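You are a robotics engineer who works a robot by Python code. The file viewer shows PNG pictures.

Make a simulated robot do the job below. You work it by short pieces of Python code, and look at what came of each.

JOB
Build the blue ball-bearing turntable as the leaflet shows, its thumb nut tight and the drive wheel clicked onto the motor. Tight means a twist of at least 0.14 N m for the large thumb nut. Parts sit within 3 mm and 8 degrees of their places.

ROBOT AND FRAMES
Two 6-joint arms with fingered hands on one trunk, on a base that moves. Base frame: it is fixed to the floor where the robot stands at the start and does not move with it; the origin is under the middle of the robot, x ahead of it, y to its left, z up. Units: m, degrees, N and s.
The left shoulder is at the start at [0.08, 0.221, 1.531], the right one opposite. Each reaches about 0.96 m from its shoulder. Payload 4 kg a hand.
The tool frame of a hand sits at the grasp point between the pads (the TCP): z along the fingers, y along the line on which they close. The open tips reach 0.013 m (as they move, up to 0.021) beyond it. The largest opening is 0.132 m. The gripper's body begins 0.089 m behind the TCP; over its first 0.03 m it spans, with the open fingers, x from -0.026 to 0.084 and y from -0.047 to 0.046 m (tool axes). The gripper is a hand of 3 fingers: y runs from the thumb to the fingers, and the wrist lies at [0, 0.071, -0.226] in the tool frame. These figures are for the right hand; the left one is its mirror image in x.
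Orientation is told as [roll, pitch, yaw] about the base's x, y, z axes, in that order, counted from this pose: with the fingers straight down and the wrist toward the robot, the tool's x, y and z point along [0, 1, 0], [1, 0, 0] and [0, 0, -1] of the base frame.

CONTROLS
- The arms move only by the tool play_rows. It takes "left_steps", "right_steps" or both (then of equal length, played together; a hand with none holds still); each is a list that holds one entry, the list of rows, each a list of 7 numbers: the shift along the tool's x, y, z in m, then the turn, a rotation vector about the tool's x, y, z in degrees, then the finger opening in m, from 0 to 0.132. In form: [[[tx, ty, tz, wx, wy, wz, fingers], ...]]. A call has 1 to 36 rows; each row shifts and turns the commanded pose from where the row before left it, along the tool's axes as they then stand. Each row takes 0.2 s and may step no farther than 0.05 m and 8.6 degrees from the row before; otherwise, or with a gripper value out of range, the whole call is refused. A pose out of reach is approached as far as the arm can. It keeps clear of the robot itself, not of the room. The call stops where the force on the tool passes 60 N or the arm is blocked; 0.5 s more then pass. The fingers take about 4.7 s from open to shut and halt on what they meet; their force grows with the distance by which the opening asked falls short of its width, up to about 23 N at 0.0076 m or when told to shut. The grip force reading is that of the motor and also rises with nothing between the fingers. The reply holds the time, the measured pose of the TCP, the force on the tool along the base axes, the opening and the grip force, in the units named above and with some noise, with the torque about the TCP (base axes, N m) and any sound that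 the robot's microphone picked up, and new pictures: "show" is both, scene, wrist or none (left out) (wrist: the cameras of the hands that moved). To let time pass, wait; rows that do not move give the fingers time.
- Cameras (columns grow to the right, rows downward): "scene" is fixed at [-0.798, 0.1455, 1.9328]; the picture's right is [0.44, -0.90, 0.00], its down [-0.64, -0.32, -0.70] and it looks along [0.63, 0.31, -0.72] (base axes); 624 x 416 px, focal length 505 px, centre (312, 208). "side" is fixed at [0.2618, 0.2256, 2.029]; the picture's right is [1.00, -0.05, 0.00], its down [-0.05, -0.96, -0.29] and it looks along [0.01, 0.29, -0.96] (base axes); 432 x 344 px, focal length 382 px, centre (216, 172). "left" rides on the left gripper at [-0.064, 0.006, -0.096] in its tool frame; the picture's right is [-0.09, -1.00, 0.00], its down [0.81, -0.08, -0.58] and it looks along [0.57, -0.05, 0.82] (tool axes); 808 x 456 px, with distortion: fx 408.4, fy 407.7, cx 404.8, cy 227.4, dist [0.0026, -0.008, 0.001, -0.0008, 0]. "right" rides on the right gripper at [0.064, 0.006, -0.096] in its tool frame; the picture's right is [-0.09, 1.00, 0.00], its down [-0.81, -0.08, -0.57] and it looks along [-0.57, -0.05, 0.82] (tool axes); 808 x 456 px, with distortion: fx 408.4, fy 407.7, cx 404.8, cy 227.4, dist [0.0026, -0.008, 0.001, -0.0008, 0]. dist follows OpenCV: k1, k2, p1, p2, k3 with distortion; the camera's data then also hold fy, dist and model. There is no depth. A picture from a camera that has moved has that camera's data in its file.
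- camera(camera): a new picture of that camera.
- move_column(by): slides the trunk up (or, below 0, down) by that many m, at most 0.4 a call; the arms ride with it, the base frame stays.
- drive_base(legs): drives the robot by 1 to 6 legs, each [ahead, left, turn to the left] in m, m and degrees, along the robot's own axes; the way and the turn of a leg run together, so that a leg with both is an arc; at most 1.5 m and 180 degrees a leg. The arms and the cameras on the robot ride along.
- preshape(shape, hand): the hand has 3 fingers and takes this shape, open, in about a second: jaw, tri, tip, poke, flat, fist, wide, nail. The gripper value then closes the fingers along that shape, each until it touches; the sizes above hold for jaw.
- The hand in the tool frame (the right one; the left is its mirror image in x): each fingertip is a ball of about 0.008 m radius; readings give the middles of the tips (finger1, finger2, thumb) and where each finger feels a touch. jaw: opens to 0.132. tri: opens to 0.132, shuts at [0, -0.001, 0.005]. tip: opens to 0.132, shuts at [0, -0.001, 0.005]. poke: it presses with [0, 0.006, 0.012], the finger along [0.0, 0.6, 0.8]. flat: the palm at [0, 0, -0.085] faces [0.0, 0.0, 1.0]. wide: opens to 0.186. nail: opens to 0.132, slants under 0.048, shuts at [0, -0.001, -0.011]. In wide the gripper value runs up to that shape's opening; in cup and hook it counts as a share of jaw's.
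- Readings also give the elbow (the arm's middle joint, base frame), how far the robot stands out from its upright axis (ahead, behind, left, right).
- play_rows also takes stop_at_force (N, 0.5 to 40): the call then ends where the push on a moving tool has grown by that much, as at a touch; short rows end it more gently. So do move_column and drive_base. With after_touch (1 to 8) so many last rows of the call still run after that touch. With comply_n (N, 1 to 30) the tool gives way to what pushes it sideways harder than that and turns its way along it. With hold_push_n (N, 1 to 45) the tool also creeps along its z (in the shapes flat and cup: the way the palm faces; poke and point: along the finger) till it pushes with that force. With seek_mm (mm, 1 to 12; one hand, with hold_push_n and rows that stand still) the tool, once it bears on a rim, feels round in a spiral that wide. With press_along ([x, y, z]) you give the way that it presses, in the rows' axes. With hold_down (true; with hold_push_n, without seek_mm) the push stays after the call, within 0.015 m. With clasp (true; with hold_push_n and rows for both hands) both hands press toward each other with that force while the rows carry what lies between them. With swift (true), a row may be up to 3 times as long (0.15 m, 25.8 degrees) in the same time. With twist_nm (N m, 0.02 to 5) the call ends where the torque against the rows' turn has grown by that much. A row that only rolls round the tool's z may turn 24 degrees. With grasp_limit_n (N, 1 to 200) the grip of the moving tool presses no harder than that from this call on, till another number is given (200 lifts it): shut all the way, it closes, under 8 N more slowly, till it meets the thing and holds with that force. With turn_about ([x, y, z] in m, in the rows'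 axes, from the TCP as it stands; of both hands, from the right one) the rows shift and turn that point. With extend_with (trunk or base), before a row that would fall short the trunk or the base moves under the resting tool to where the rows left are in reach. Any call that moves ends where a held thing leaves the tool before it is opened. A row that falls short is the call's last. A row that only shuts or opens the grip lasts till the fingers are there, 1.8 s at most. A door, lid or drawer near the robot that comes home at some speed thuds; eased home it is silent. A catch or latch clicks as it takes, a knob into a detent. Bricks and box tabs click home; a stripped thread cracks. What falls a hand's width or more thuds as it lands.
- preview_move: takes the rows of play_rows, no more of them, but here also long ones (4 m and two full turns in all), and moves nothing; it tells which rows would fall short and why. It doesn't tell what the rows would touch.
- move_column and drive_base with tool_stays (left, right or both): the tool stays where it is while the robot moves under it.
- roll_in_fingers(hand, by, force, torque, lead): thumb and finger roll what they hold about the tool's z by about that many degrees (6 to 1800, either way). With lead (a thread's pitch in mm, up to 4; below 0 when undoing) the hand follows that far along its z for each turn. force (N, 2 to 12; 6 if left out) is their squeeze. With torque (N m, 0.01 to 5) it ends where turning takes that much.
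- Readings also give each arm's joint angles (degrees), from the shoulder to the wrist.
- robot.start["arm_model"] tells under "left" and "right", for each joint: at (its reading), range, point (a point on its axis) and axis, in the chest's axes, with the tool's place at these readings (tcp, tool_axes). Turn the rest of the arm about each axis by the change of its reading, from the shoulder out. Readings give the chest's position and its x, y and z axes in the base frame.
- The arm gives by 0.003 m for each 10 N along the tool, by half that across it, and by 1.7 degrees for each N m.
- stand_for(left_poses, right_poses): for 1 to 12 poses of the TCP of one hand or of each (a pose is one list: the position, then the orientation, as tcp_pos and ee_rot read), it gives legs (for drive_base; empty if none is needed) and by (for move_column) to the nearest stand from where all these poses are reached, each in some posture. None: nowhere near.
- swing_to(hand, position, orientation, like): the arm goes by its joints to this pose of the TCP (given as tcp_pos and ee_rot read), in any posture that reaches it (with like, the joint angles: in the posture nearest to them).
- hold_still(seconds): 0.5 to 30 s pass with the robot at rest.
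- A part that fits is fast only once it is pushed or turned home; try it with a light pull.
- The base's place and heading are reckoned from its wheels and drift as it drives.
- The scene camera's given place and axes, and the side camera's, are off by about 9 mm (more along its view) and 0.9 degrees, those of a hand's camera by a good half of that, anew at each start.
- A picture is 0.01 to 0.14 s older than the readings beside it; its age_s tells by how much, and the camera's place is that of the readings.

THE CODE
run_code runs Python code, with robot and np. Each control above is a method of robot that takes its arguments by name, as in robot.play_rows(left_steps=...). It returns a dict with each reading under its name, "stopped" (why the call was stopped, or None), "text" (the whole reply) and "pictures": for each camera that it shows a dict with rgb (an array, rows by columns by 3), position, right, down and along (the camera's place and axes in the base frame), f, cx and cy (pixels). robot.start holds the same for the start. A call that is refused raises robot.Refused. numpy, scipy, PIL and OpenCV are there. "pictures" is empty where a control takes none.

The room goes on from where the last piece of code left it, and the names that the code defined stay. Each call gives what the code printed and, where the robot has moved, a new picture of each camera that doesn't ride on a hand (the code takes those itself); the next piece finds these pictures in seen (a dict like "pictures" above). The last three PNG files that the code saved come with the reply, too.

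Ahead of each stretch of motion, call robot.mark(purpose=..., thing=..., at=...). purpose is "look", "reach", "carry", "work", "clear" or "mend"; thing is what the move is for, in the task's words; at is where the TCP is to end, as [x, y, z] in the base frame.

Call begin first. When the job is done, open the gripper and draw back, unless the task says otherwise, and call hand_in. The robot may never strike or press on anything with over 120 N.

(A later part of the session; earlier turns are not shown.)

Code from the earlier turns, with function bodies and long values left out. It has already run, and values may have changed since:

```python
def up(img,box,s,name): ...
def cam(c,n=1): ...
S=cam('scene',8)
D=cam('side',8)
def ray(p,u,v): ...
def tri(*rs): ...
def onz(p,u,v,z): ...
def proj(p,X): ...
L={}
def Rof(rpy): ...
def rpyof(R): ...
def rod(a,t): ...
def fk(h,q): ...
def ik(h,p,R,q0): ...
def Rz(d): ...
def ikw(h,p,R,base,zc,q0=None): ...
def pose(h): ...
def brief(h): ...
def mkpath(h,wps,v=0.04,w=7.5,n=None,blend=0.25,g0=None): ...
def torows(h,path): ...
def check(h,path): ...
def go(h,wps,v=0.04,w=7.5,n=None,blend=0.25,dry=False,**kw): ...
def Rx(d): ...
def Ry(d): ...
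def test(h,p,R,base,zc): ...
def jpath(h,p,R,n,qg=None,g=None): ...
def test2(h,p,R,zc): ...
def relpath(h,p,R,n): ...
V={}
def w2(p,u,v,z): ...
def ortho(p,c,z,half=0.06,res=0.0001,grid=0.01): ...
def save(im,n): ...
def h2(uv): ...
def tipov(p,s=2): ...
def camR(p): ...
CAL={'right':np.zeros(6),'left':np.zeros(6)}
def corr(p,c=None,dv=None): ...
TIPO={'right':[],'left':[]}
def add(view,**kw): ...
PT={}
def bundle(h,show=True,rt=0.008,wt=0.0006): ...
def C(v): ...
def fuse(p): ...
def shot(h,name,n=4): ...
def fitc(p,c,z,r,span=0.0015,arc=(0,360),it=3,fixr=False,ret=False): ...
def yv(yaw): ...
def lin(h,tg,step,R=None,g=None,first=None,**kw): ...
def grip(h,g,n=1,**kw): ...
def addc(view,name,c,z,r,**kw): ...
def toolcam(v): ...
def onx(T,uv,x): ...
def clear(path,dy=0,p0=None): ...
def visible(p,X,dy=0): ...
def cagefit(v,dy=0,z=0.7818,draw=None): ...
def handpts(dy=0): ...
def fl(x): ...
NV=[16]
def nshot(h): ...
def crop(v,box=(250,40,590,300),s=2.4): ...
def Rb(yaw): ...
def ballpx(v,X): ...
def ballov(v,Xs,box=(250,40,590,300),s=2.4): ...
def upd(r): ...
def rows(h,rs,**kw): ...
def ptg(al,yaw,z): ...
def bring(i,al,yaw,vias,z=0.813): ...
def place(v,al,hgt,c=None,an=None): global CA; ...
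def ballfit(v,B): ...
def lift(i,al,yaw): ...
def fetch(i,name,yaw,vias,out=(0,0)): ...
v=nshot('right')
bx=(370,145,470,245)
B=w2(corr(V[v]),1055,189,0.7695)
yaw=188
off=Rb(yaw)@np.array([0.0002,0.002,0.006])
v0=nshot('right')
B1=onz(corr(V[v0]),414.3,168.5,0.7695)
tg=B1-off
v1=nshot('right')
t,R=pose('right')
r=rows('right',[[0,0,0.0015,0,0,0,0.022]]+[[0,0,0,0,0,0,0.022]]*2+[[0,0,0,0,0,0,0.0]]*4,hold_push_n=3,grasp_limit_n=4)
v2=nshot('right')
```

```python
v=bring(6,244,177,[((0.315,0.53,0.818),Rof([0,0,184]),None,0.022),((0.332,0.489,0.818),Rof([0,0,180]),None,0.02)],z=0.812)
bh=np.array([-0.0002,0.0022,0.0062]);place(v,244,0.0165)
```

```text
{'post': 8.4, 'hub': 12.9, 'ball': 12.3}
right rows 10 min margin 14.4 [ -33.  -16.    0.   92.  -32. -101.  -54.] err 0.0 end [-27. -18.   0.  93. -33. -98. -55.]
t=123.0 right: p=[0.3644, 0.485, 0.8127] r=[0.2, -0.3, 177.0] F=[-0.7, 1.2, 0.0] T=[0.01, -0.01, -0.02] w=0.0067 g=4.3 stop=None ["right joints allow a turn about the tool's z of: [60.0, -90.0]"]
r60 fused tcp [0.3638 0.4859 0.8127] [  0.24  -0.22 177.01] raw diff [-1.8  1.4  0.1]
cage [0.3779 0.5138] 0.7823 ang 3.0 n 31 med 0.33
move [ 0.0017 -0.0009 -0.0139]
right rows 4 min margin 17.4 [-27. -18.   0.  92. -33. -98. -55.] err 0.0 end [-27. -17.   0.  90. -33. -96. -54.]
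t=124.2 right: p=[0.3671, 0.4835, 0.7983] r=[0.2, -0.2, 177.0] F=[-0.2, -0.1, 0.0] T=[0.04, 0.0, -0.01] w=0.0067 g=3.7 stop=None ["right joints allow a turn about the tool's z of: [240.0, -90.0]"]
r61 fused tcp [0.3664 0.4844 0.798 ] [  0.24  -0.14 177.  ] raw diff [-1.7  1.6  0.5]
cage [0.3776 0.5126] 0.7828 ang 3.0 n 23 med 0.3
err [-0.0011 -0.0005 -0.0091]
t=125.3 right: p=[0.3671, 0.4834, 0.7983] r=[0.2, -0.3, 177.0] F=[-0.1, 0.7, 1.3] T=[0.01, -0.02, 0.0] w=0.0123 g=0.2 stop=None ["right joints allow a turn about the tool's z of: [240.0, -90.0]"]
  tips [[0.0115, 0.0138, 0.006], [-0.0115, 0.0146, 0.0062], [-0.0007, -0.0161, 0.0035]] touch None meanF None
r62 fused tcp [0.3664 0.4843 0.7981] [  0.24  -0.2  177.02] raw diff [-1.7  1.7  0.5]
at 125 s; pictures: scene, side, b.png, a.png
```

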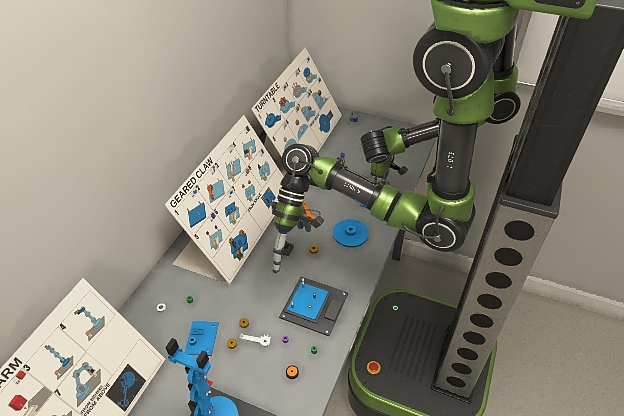

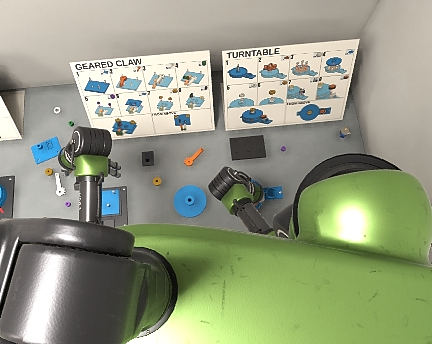

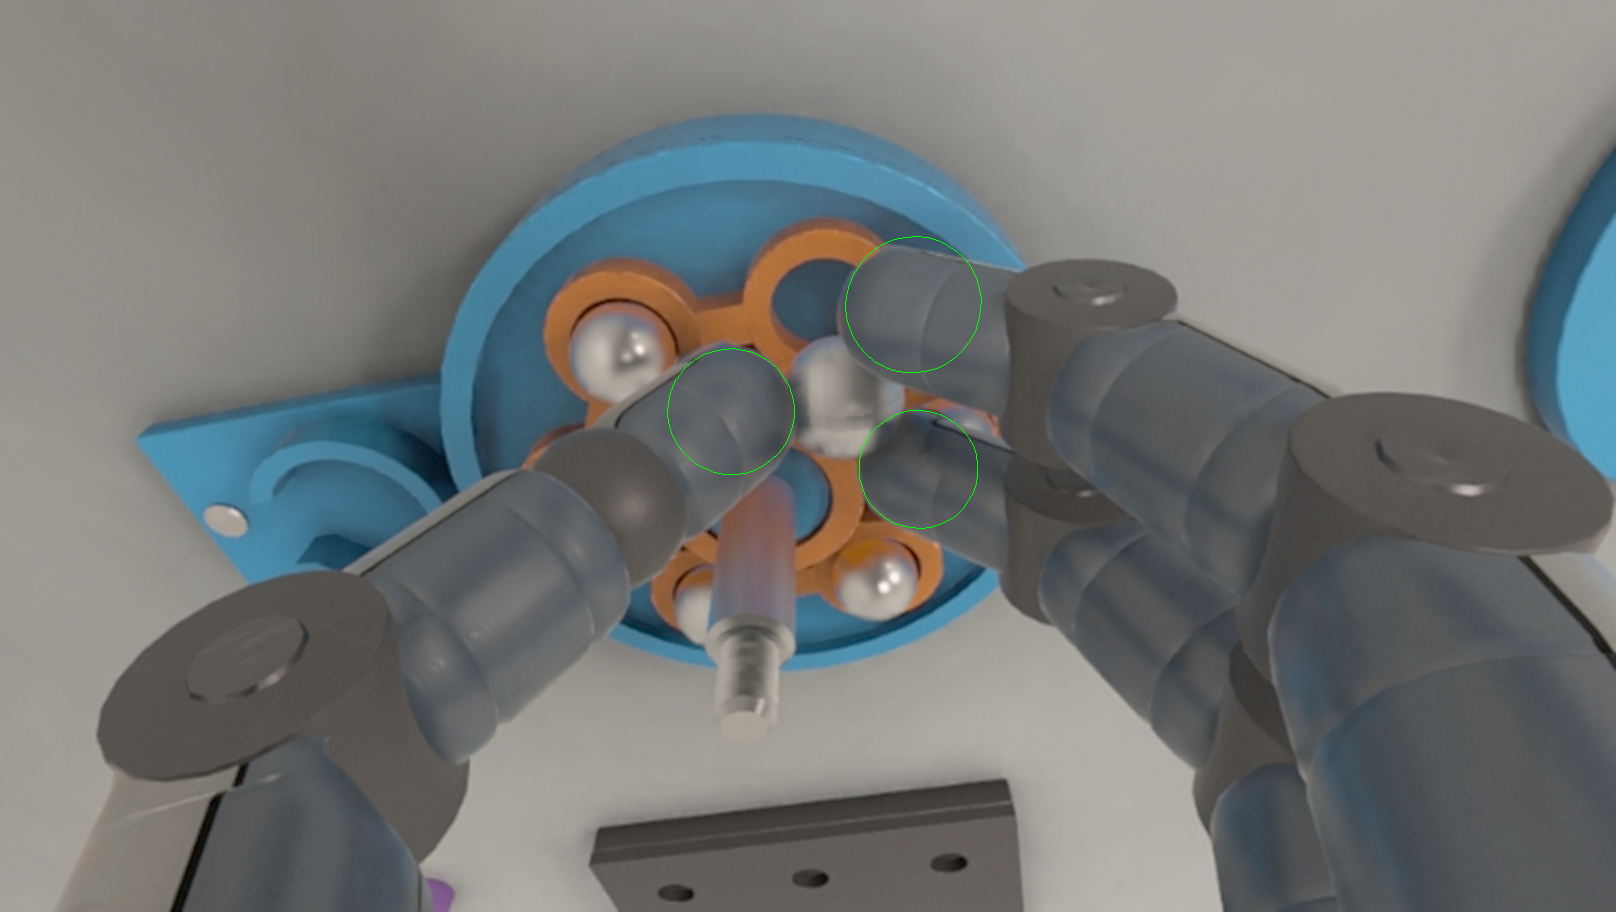

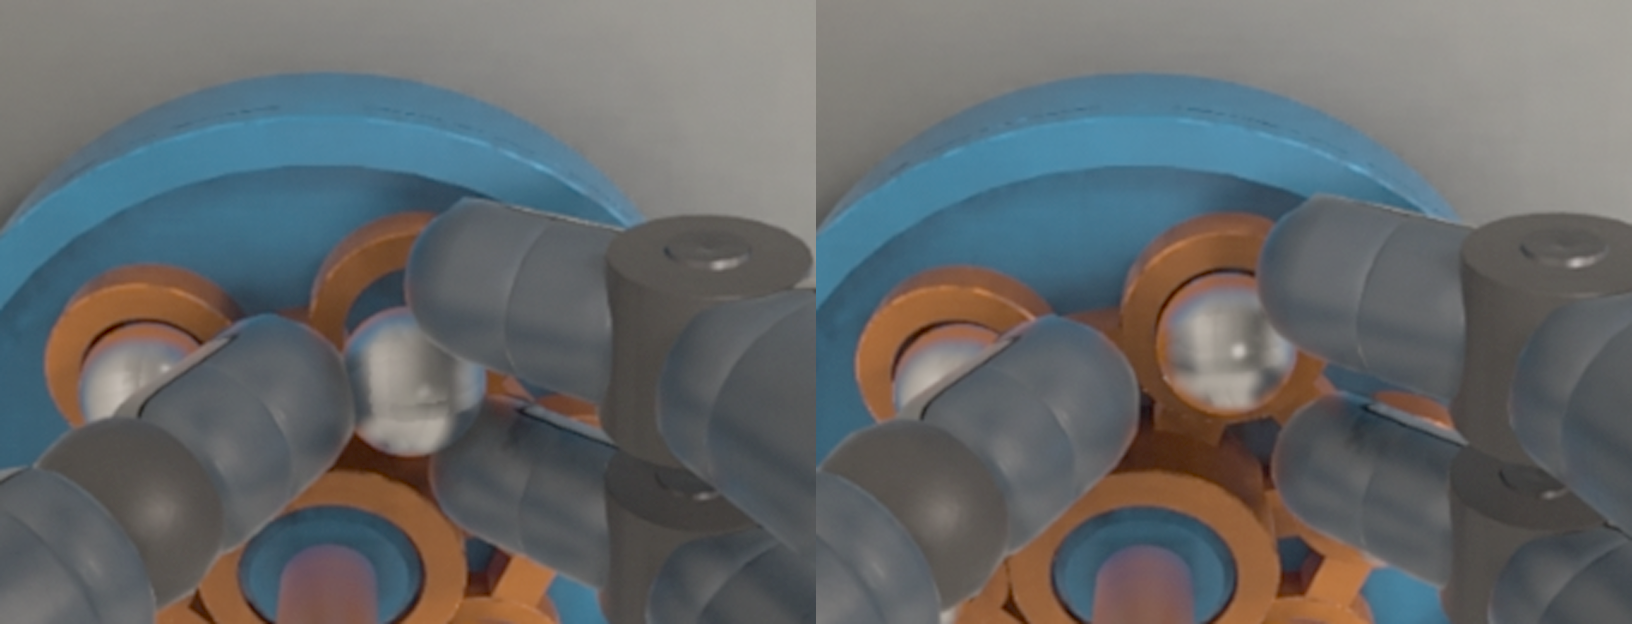

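```python
a=corr(V['r13'])
for z in(0.78,0.784,0.788): print(z,fitc(a,w2(a,1119,832,z),z,0.0065),fitc(a,w2(a,1119,832,z),z,0.016,arc=(-60,60)))
for z in(0.768,0.77): print(z,fitc(a,(0.182,0.504),z,0.055,span=.004,arc=(20,170),it=5))
PL=np.array([0.182,0.504,0.784]);p,_=pose('right')
wps=[(p+[-0.001,-0.003,0.018],None,None,0.012),((0.31,0.478,0.835),Rof([0,0,186]),None),((0.185,0.502,0.835),Rof([0,0,205]),0.046)]
print(clear(mkpath('right',wps,v=0.035),.006))
robot.mark(purpose='reach',thing='blue platter',at=fl(PL))
go('right',wps,v=0.035);v=nshot('right');save(tipov(corr(V[v])),'a.png')
up(cam('side',4)['rgb'],(215,165,295,225),10,'b.png')
```

```text
0.78 (array([0.1765, 0.5052]), 0.00635, 0.079) (array([0.1766, 0.5051]), 0.01639, 0.131)
0.784 (array([0.184 , 0.5047]), 0.00613, 0.084) (array([0.1841, 0.5047]), 0.01581, 0.119)
0.788 (array([0.1915, 0.5042]), 0.00592, 0.084) (array([0.1916, 0.5042]), 0.01525, 0.116)
0.768 (array([0.1807, 0.505 ]), 0.05487, 0.073)
0.77 (array([0.1841, 0.5047]), 0.05404, 0.081)
{'post': 18.3, 'hub': 9.1, 'ball': -4.2}
right rows 9 min margin 11.1 [ -47.  -11.    0.   91.  -32. -104.  -55.] err 0.0 end [ -54.   -3.    0.   83.  -34. -102.  -59.]
t=128.1 right: p=[0.1843, 0.5023, 0.8345] r=[-0.3, 0.0, -155.1] F=[0.3, 0.2, 0.0] T=[0.01, 0.02, 0.02] w=0.0452 g=0.2 stop=None ["right joints allow a turn about the tool's z of: [30.0, -100.0]"]
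r63 fused tcp [0.1834 0.5028 0.8343] [  -0.27    0.06 -155.1 ] raw diff [-1.6  1.3  0.5]
at 128 s; pictures: scene, side, a.png, b.png
```

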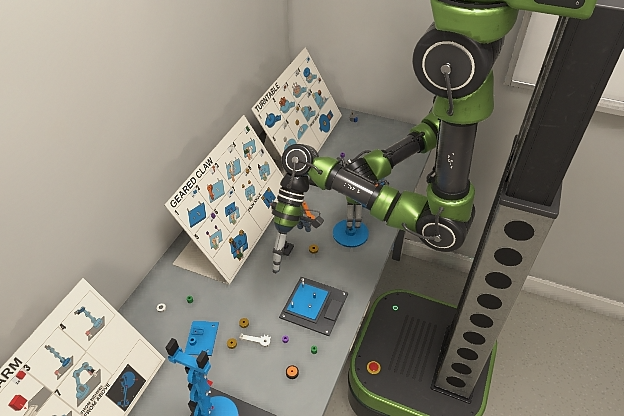

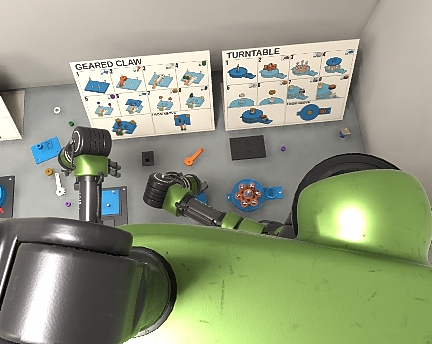

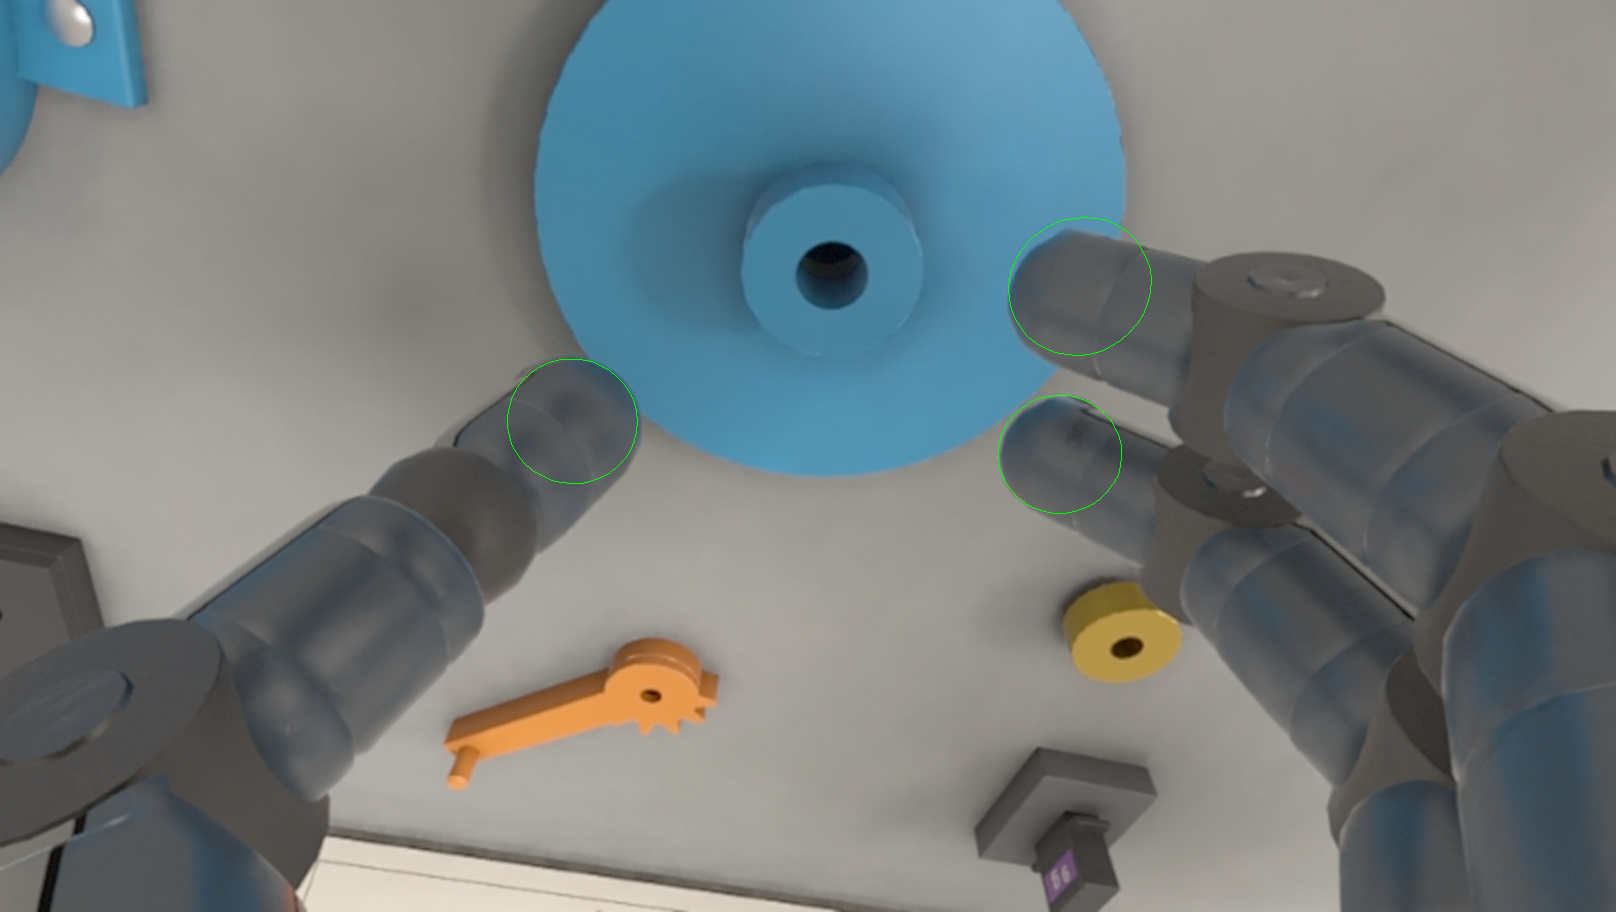

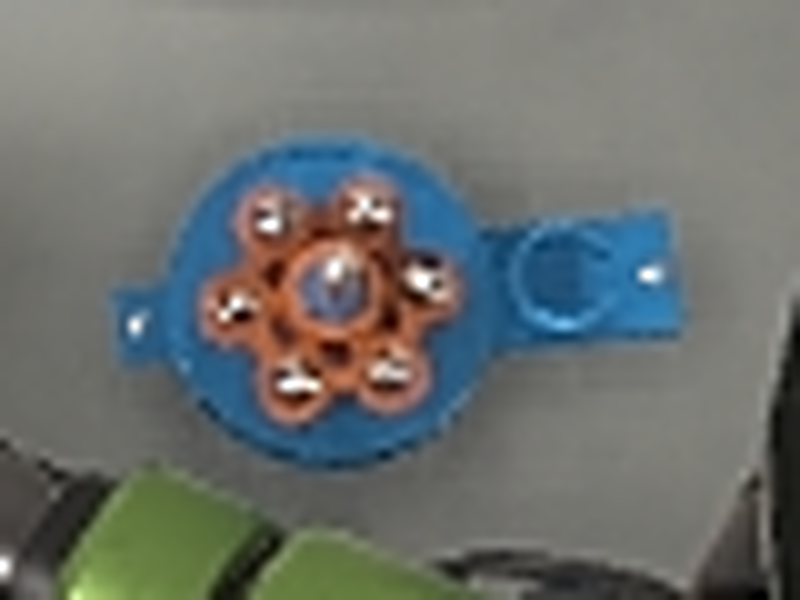

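```python
a=corr(V[v])
for z in(0.781,0.783): print(z,fitc(a,w2(a,832,275,z),z,0.0063))
print(fitc(a,(0.181,0.504),0.768,0.055,span=.003,arc=(10,170)))
print('nut',fitc(a,w2(a,1126,648,0.773),0.773,0.004),fitc(a,w2(a,1126,648,0.773),0.773,0.015,arc=(60,200)))
c=fitc(a,w2(a,832,275,0.7825),0.7825,0.0063)[0];tg=np.r_[c,0.7832]-0.001*yv(205)
r=go('right',[(tg+[0,0,0.018],Rof([0,0,205]),0.043),(tg,None,None,0.007)],v=0.015);v1=nshot('right');t,R=pose('right');a=corr(V[v1]);c=fitc(a,c,0.7825,0.0063)[0]
e=R.T@(np.r_[c,0.7828]-0.001*yv(205)-t);print(e);assert np.linalg.norm(e)<0.004
r=rows('right',[[*e,0,0,0,0.0],[0,0,0,0,0,0,0],[0,0,0,0,0,0,0]],grasp_limit_n=12)
v2=nshot('right');save(tipov(corr(V[v2])),'a.png')
```

```text
0.781 (array([0.1803, 0.5055]), 0.00647, 0.04)
0.783 (array([0.1807, 0.5047]), 0.00638, 0.04)
(array([0.1806, 0.5047]), 0.0553, 0.083)
nut (array([0.0691, 0.5798]), 0.00423, 0.087) (array([0.0694, 0.5796]), 0.01412, 0.091)
right rows 7 min margin 13.8 [ -54.   -3.    0.   82.  -34. -101.  -58.] err 0.0 end [-54.   0.   0.  70. -33. -94. -54.]
t=130.1 right: p=[0.1834, 0.5039, 0.7829] r=[0.3, 0.1, -155.1] F=[0.0, 0.2, 0.4] T=[0.03, -0.04, 0.0] w=0.0445 g=0.2 stop=None ["right joints allow a turn about the tool's z of: [240.0, -100.0]"]
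r64 fused tcp [0.1822 0.5049 0.7837] [   0.37    0.11 -155.14] raw diff [-3.   1.3 -1.7]
[-0.0016 -0.0004  0.0009]
t=131.3 right: p=[0.1818, 0.5057, 0.7822] r=[0.3, 0.1, -155.1] F=[0.1, -0.6, 2.8] T=[-0.02, 0.03, 0.01] w=0.027 g=9.7 stop=None ["right joints allow a turn about the tool's z of: [240.0, -100.0]"]
  tips [[0.0115, 0.0217, 0.0047], [-0.0125, 0.02, 0.0044], [0.0002, -0.022, 0.0038]] touch [[0.0075, 0.0196, 0.0106], [-0.011, 0.016, 0.0089], [-0.001, -0.0201, 0.0099]] meanF [-0.05, -0.24, 1.55]
r65 fused tcp [0.1812 0.5066 0.7823] [   0.32    0.14 -155.12] raw diff [-2.1  0.5 -0.3]
at 131 s; pictures: scene, side, a.png
```

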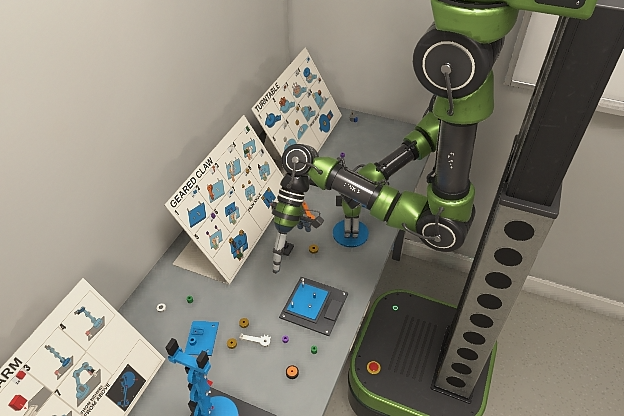

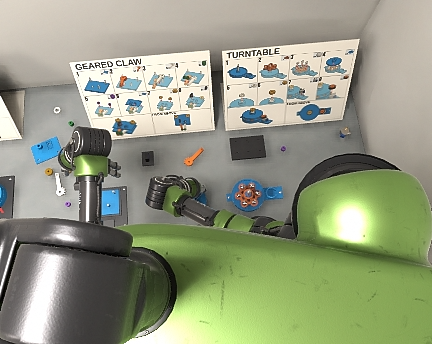

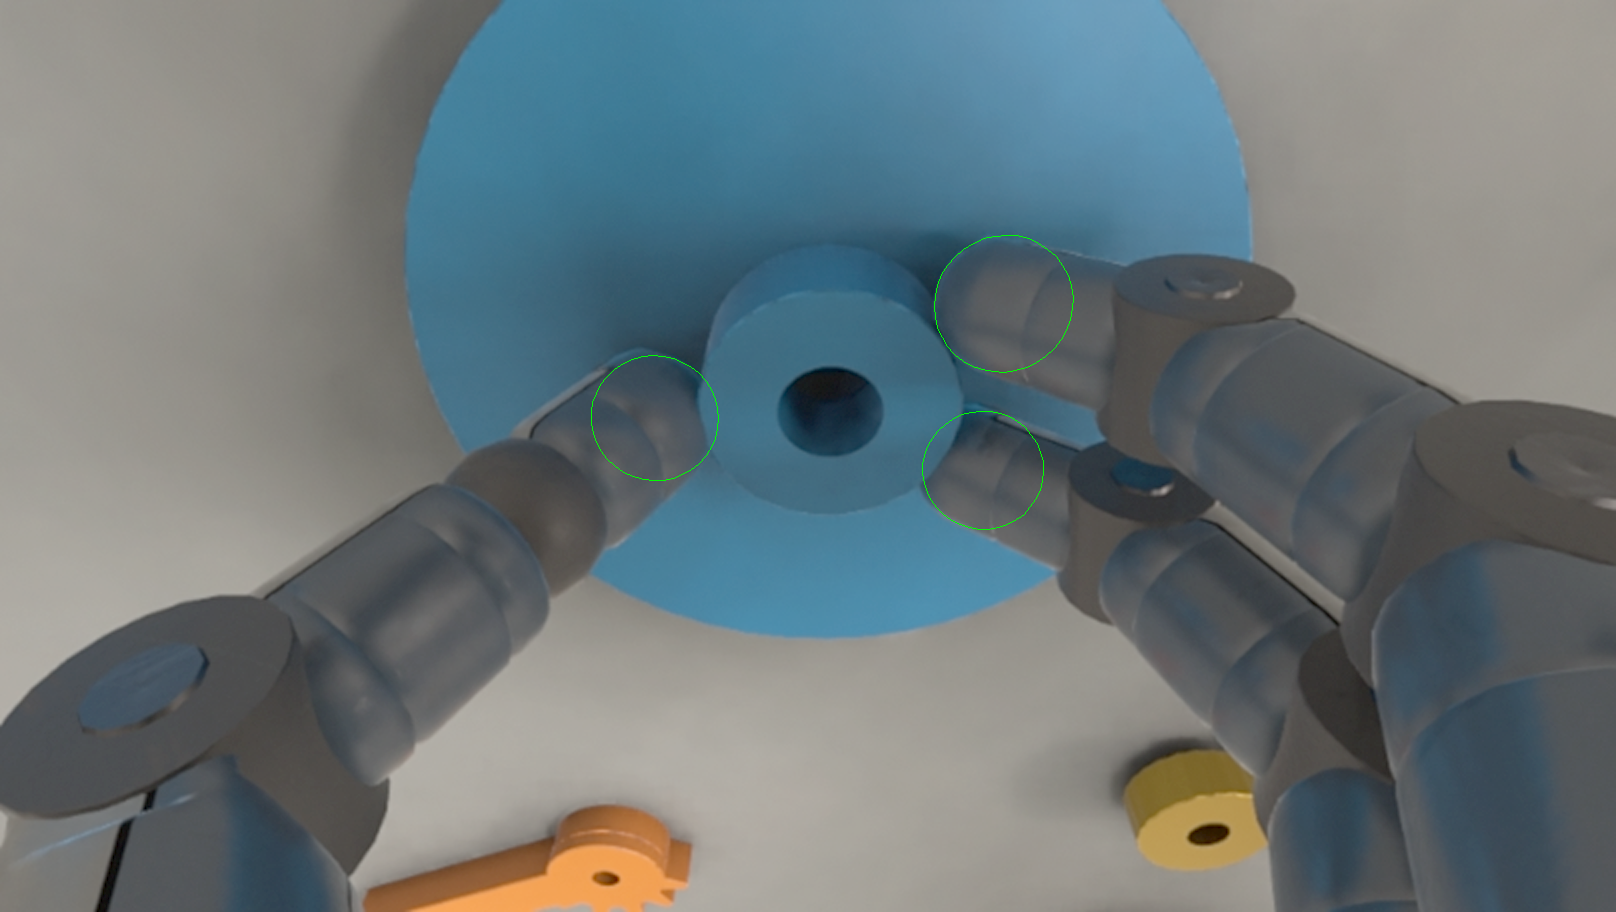

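```python
POST=np.array([0.3776,0.5138,0])
T=toolcam(v2);print(fitc(T,(0.001,0),0.0,0.0064),fitc(T,(0.001,0),-0.014,0.055,span=.003,arc=[(30,75),(160,200),(290,335)]))
yaw=200;tg=POST+[0,0,0.865]-Rof([0,0,yaw])@np.array([0.0012,0.0005,0]);p,_=pose('right')
robot.mark(purpose='carry',thing='blue platter',at=fl([tg[0],tg[1],0.812]))
go('right',[(p+[0,0,0.02],None,None,0.01),((0.24,0.508,0.87),None,None),(tg+[-0.02,0,0.006],Rof([0,0,yaw]),None),(tg,None,None,0.012)],v=0.03);v=nshot('right');save(tipov(corr(V[v])),'a.png')
T=toolcam(v);print(fitc(T,(0.001,0),0.0,0.0064),fitc(T,(0.001,0),-0.014,0.055,span=.003,arc=[(30,75),(160,200),(290,335)]));print(tg)
```

```text
(array([ 0.0012, -0.0004]), 0.00647, 0.035) (array([ 0.0012, -0.0005]), 0.05526, 0.064)
right rows 13 min margin 13.0 [ -48.  -10.    0.   95.  -36. -102.  -67.] err 0.0 end [-23. -22.   0. 105. -40. -89. -81.]
t=135.2 right: p=[0.3782, 0.516, 0.8655] r=[0.1, 0.0, -160.0] F=[0.1, 0.5, -1.2] T=[-0.02, 0.01, 0.01] w=0.0248 g=11.8 stop=None ["right joints allow a turn about the tool's z of: [50.0, -70.0]"]
r66 fused tcp [0.3777 0.5162 0.8653] [   0.12   -0.1  -160.01] raw diff [-0.8  0.7  0.3]
(array([ 0.001 , -0.0007]), 0.00649, 0.041) (array([ 0.0008, -0.0004]), 0.05553, 0.065)
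[0.3777 0.5151 0.865 ]
at 135 s; pictures: scene, side, a.png
```

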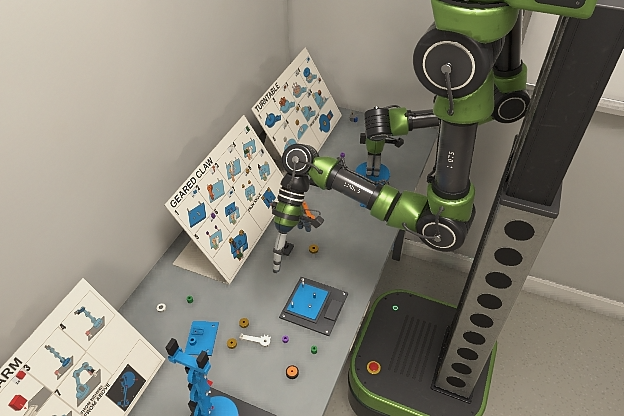

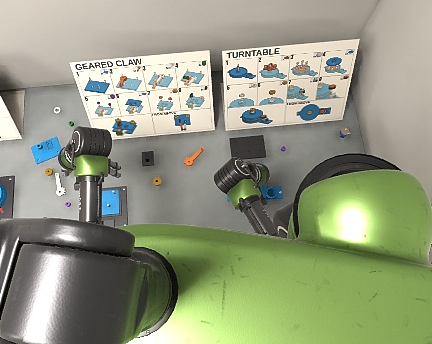

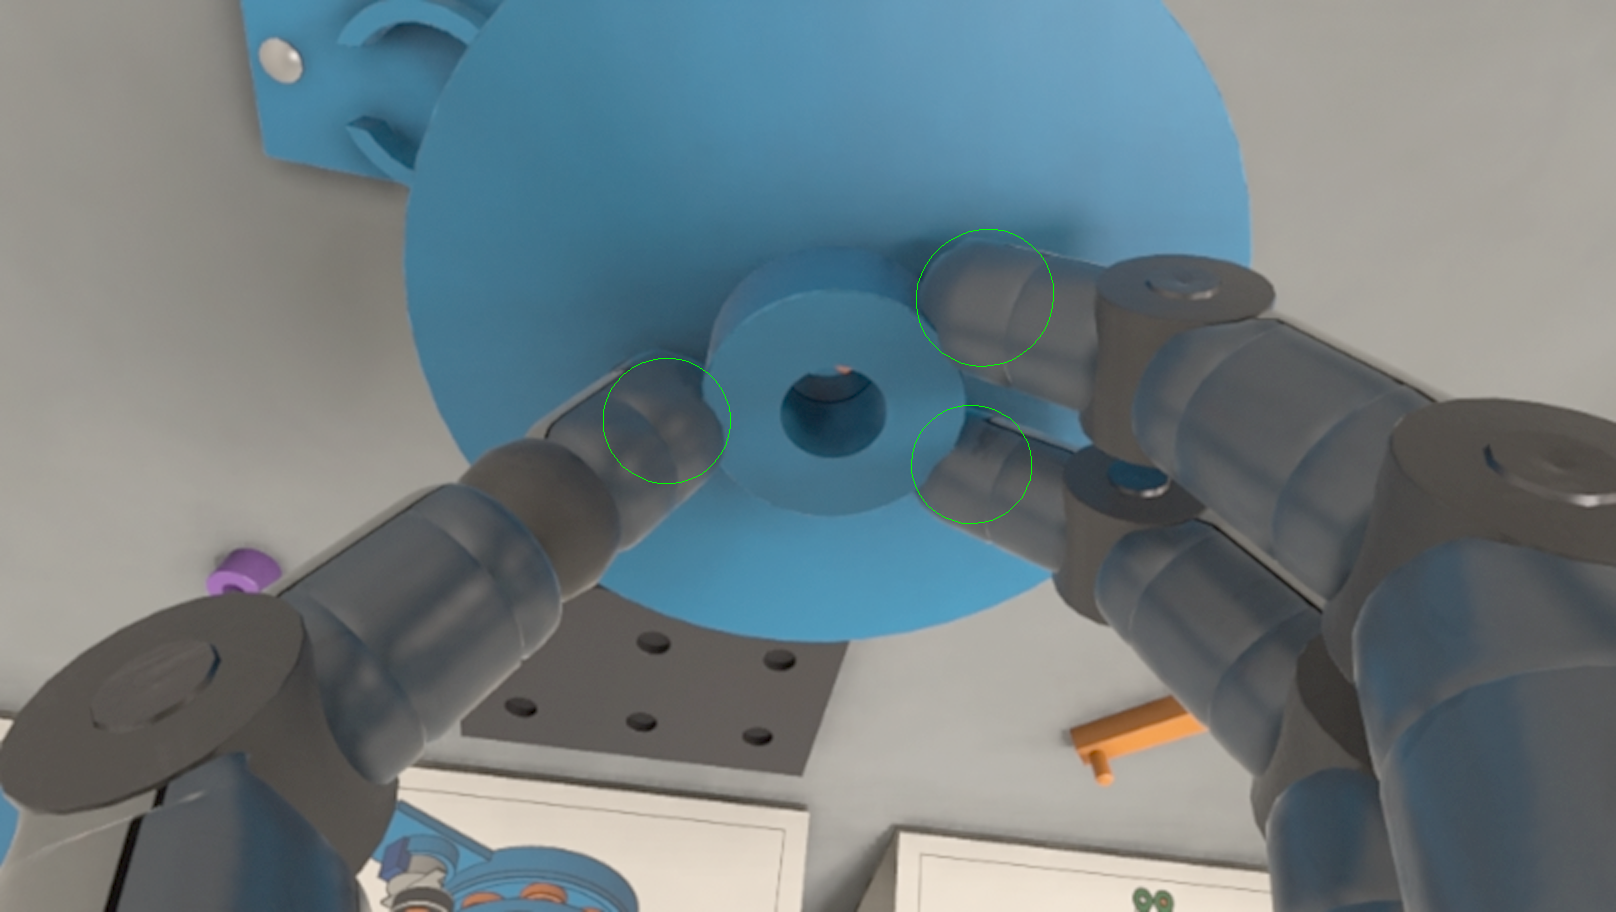

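```python
a=corr(V[v]);print(proj(a,PT['right','screwR'])*2+.5,proj(a,PT['right','tray2'])*2+.5,w2(a,281,60,PT['right','screwR'][2])-PT['right','screwR'])
tg=POST+[0,0,0.847]-Rof([0,0,yaw])@np.array([0.0008,0.0004,0])
r=go('right',[(tg+[0,0,0.011],None,None),(tg,None,None)],v=0.005,stop_at_force=3);v=nshot('right');print(tg)
assert not r['stopped']
r=lin('right',[tg[0],tg[1],0.832],0.002,first=1,stop_at_force=4);v=nshot('right');save(tipov(corr(V[v])),'a.png')
```

```text
[[279.9202  58.4068]] [[802.2572 775.1085]] [-0.0002  0.0003  0.    ]
right rows 6 min margin 26.3 [-23. -22.   0. 105. -40. -89. -81.] err 0.0 end [-23. -21.   0. 101. -40. -87. -79.]
t=136.7 right: p=[0.379, 0.5145, 0.8469] r=[0.1, 0.0, -160.0] F=[-0.2, -0.7, -0.7] T=[0.0, 0.01, 0.02] w=0.0248 g=12.2 stop=None ["right joints allow a turn about the tool's z of: [60.0, -70.0]"]
r67 fused tcp [0.3781 0.5149 0.8466] [   0.12   -0.05 -160.02] raw diff [-1.5  1.3  0.6]
[0.3777 0.5147 0.847 ]
t=138.7 right: p=[0.3792, 0.5151, 0.8323] r=[0.1, 0.0, -160.0] F=[-0.3, 0.4, 0.5] T=[-0.02, -0.03, -0.04] w=0.0247 g=11.8 stop=None ["right joints allow a turn about the tool's z of: [60.0, -70.0]"]
r68 fused tcp [0.3786 0.5161 0.832 ] [   0.11   -0.02 -160.02] raw diff [-2.4  0.5  0.6]
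at 139 s; pictures: scene, side, a.png
```

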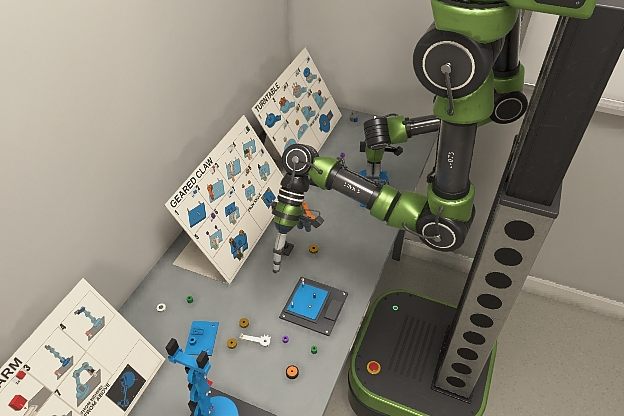

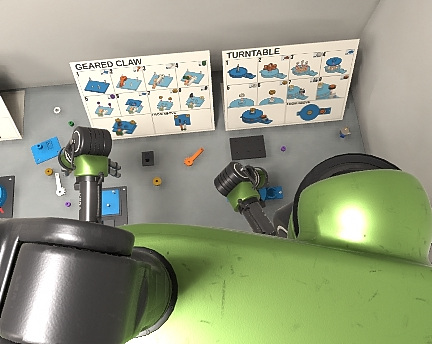

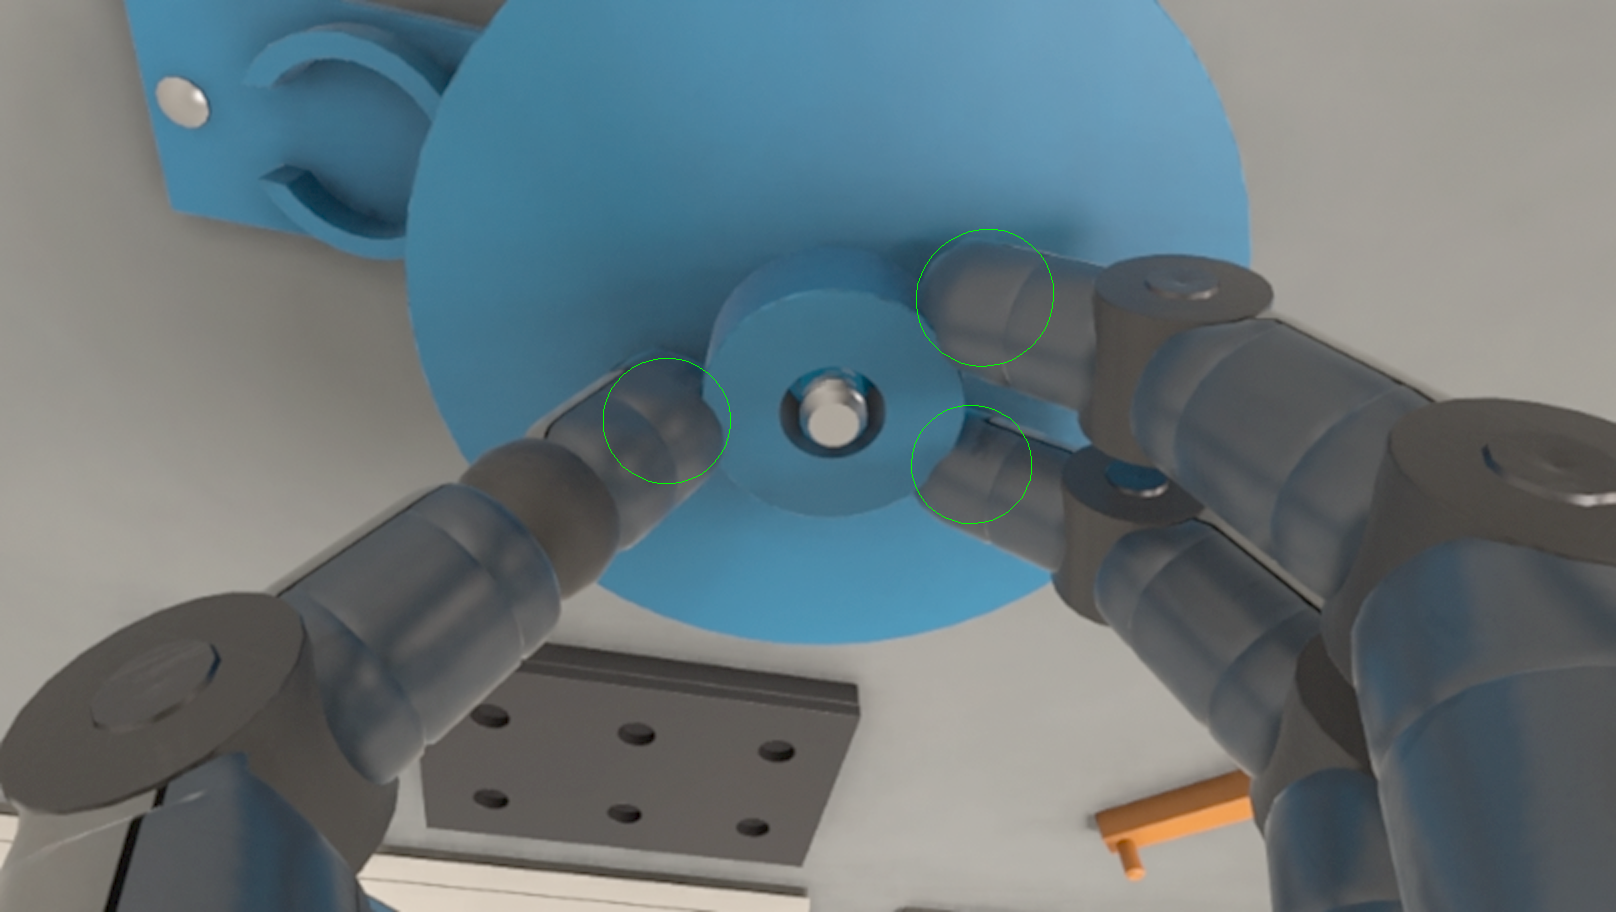

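```python
r=rows('right',[[0,0,0.004,0,0,0,0]]*3+[[0,0,0.002,0,0,0,0]]*2+[[0,0,0.0012,0,0,0,0]]*8,stop_at_force=4)
v=nshot('right');save(tipov(corr(V[v])),'a.png');a=corr(V[v]);print(fitc(a,POST,0.8345,0.003,span=.0009))
```

```text
t=141.4 right: p=[0.3774, 0.5146, 0.8123] r=[0.1, 0.0, -160.0] F=[-1.5, 1.8, -2.4] T=[0.03, -0.04, -0.03] w=0.0236 g=11.7 stop=stopped in row 11 (right hand): the force on the tool changed by as much as was asked; the commanded pose now lies on the row's line, as far along as the tool got ["right joints allow a turn about the tool's z of: [80.0, -70.0]", "stopped in row 11 (right hand): the force on the tool changed by as much as was asked; the commanded pose now lies on the row's line, as far along as the tool got"]
  tips [[0.0122, 0.0196, 0.0053], [-0.0117, 0.0185, 0.0048], [0.0002, -0.0207, 0.0041]] touch [[0.0074, 0.0149, 0.0046], [-0.0089, 0.0131, 0.0045], [0.0, -0.0148, 0.0049]] meanF None
r69 fused tcp [0.3775 0.5154 0.8131] [   0.14   -0.02 -160.04] raw diff [-1.5 -0.8 -1.6]
(array([0.3772, 0.5145]), 0.00303, 0.033)
at 141 s; pictures: scene, side, a.png
```

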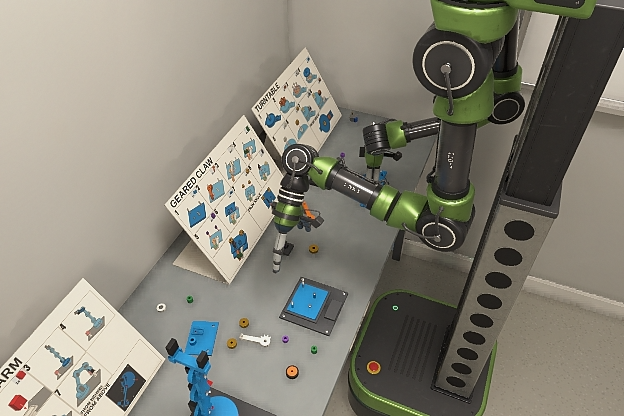

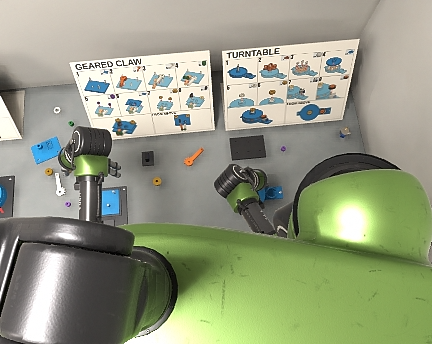

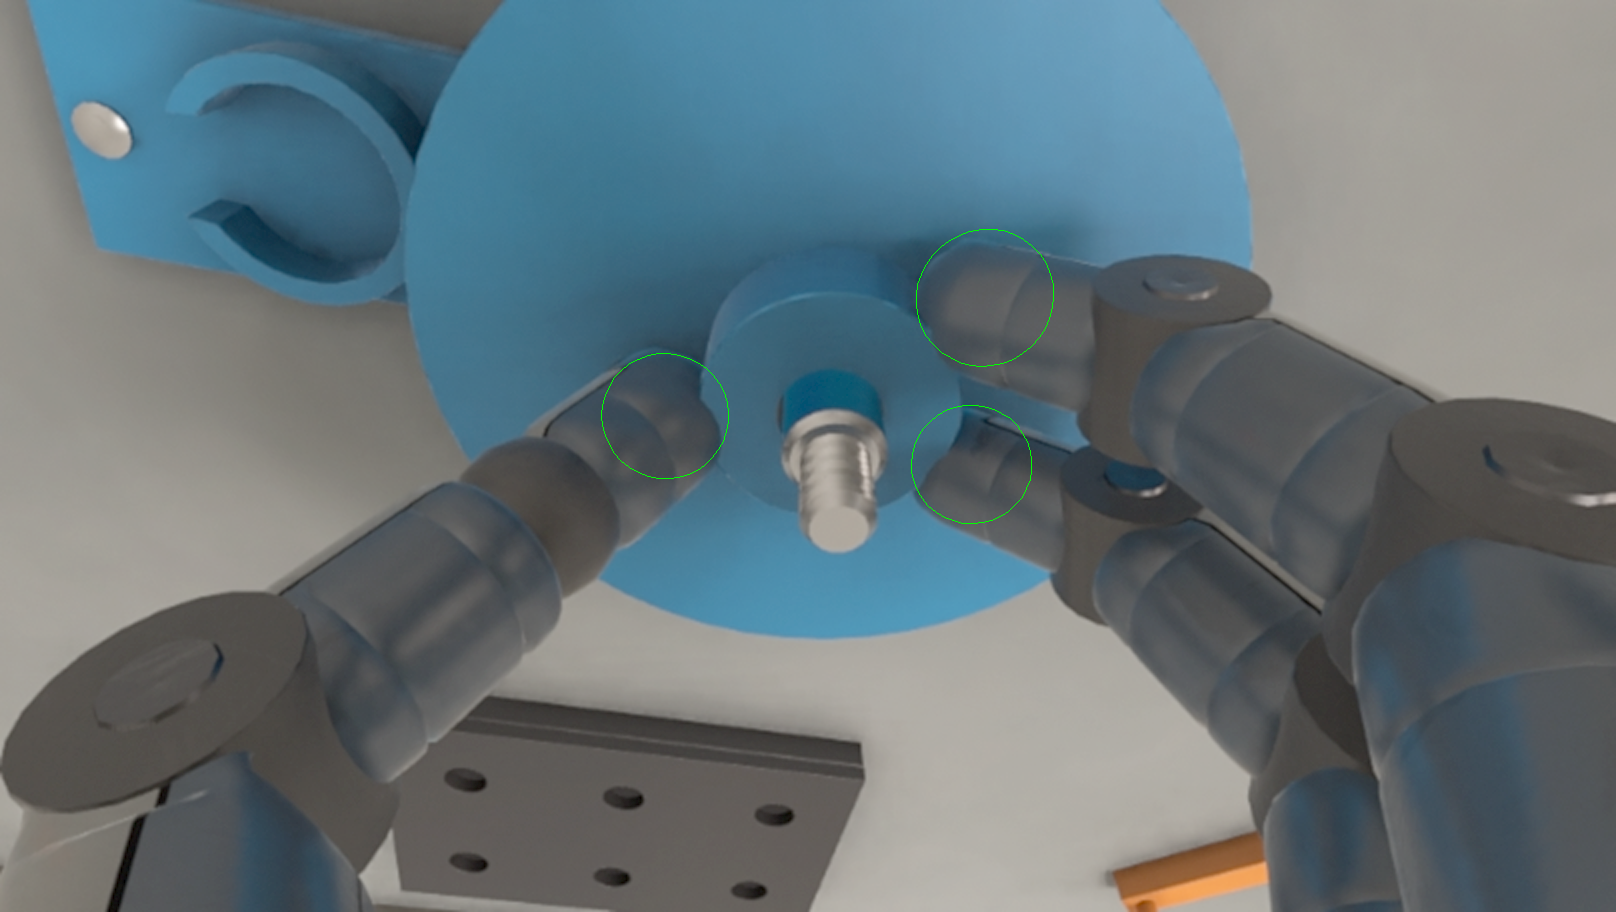

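```python
a=C('r1');b=C('r0')
print('wall',[w2(a,*uv,0.7617)[:2] for uv in[(180,10),(290,420),(375,710),(432,905)]],[w2(b,*uv,0.7617)[:2] for uv in[(5,97),(200,290),(335,425)]])
e1=tri(ray(b,*h2((214,233))),ray(a,*h2((504,790))));e2=tri(ray(b,*h2((342,268))),ray(a,*h2((620,835))));print(e1,e2,(e1[0]+e2[0])/2,np.degrees(np.arctan2(*(e2[0]-e1[0])[1::-1])),PT['right','shaft'])
save(np.hstack([ortho(x,(0.735,0.722),0.781,0.035,0.0001) for x in(a,b)]),'a.png')
TIPO['left']+=[('l0',0,[(258,185),(285,202),(304,226),(311,252),(305,278)]),('l0',1,[(305,345),(330,358),(346,378),(351,400),(346,422)]),('l0',2,[(1325,358),(1295,367),(1274,385),(1264,410),(1266,438)])]
print(V['l0']['tips'])
CAL['left']=np.array([0.0,0.005,0.006,0,0,0]);bundle('left')
l=corr(V['l0']);save(tipov(l),'b.png')
print('washer',w2(l,1124,705,0.770),'nut',w2(l,317,96,0.773),'leaf',w2(l,896,506,0.767),'green',w2(l,1057,639,0.777))
print('armleaf',onz(D,66/3,414/3,0.752),onz(S,413/2.5,899/2.5,0.752),onz(S,209/2.5,696/2.5,1.01),'claw',L['clawBL'],L['clawTL'])
```

```text
wall [array([0.8049, 0.5077]), array([0.8021, 0.596 ]), array([0.7967, 0.7061]), array([0.7907, 0.8307])] [array([0.7997, 0.6686]), array([0.7941, 0.7585]), array([0.7893, 0.8573])]
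(array([0.7518, 0.7135, 0.7809]), [np.float64(0.000314212510182685), np.float64(0.00031421251018239776)]) (array([0.7156, 0.7332, 0.7813]), [np.float64(0.0003938659535082442), np.float64(0.0003938659535083958)]) [0.7337 0.7234 0.7811] 151.47742324938508 [0.7378 0.7302 0.7927]
[[-0.0117  0.0749  0.0044]
 [ 0.0125  0.0745  0.0049]
 [ 0.0003 -0.0754  0.004 ]]
cal mm [0.0961 6.7699 4.0154] deg [-0.1069 -0.0007 -0.0236] sd [1.4645 1.1424 0.4818] [0.5477 0.5201 0.2088]
rms [None, 0.45, 0.58]
washer [-0.2886  0.8608  0.77  ] nut [0.072  0.5766 0.773 ] leaf [-0.1434  0.7353  0.767 ] green [-0.2344  0.8048  0.777 ]
armleaf [-0.4077  0.7674  0.752 ] [-0.4109  0.7493  0.752 ] [-0.4176  0.9042  1.01  ] claw [-0.1401  0.7395  0.7481] [-0.1498  0.8925  1.009 ]
at 141 s; pictures: a.png, b.png
```

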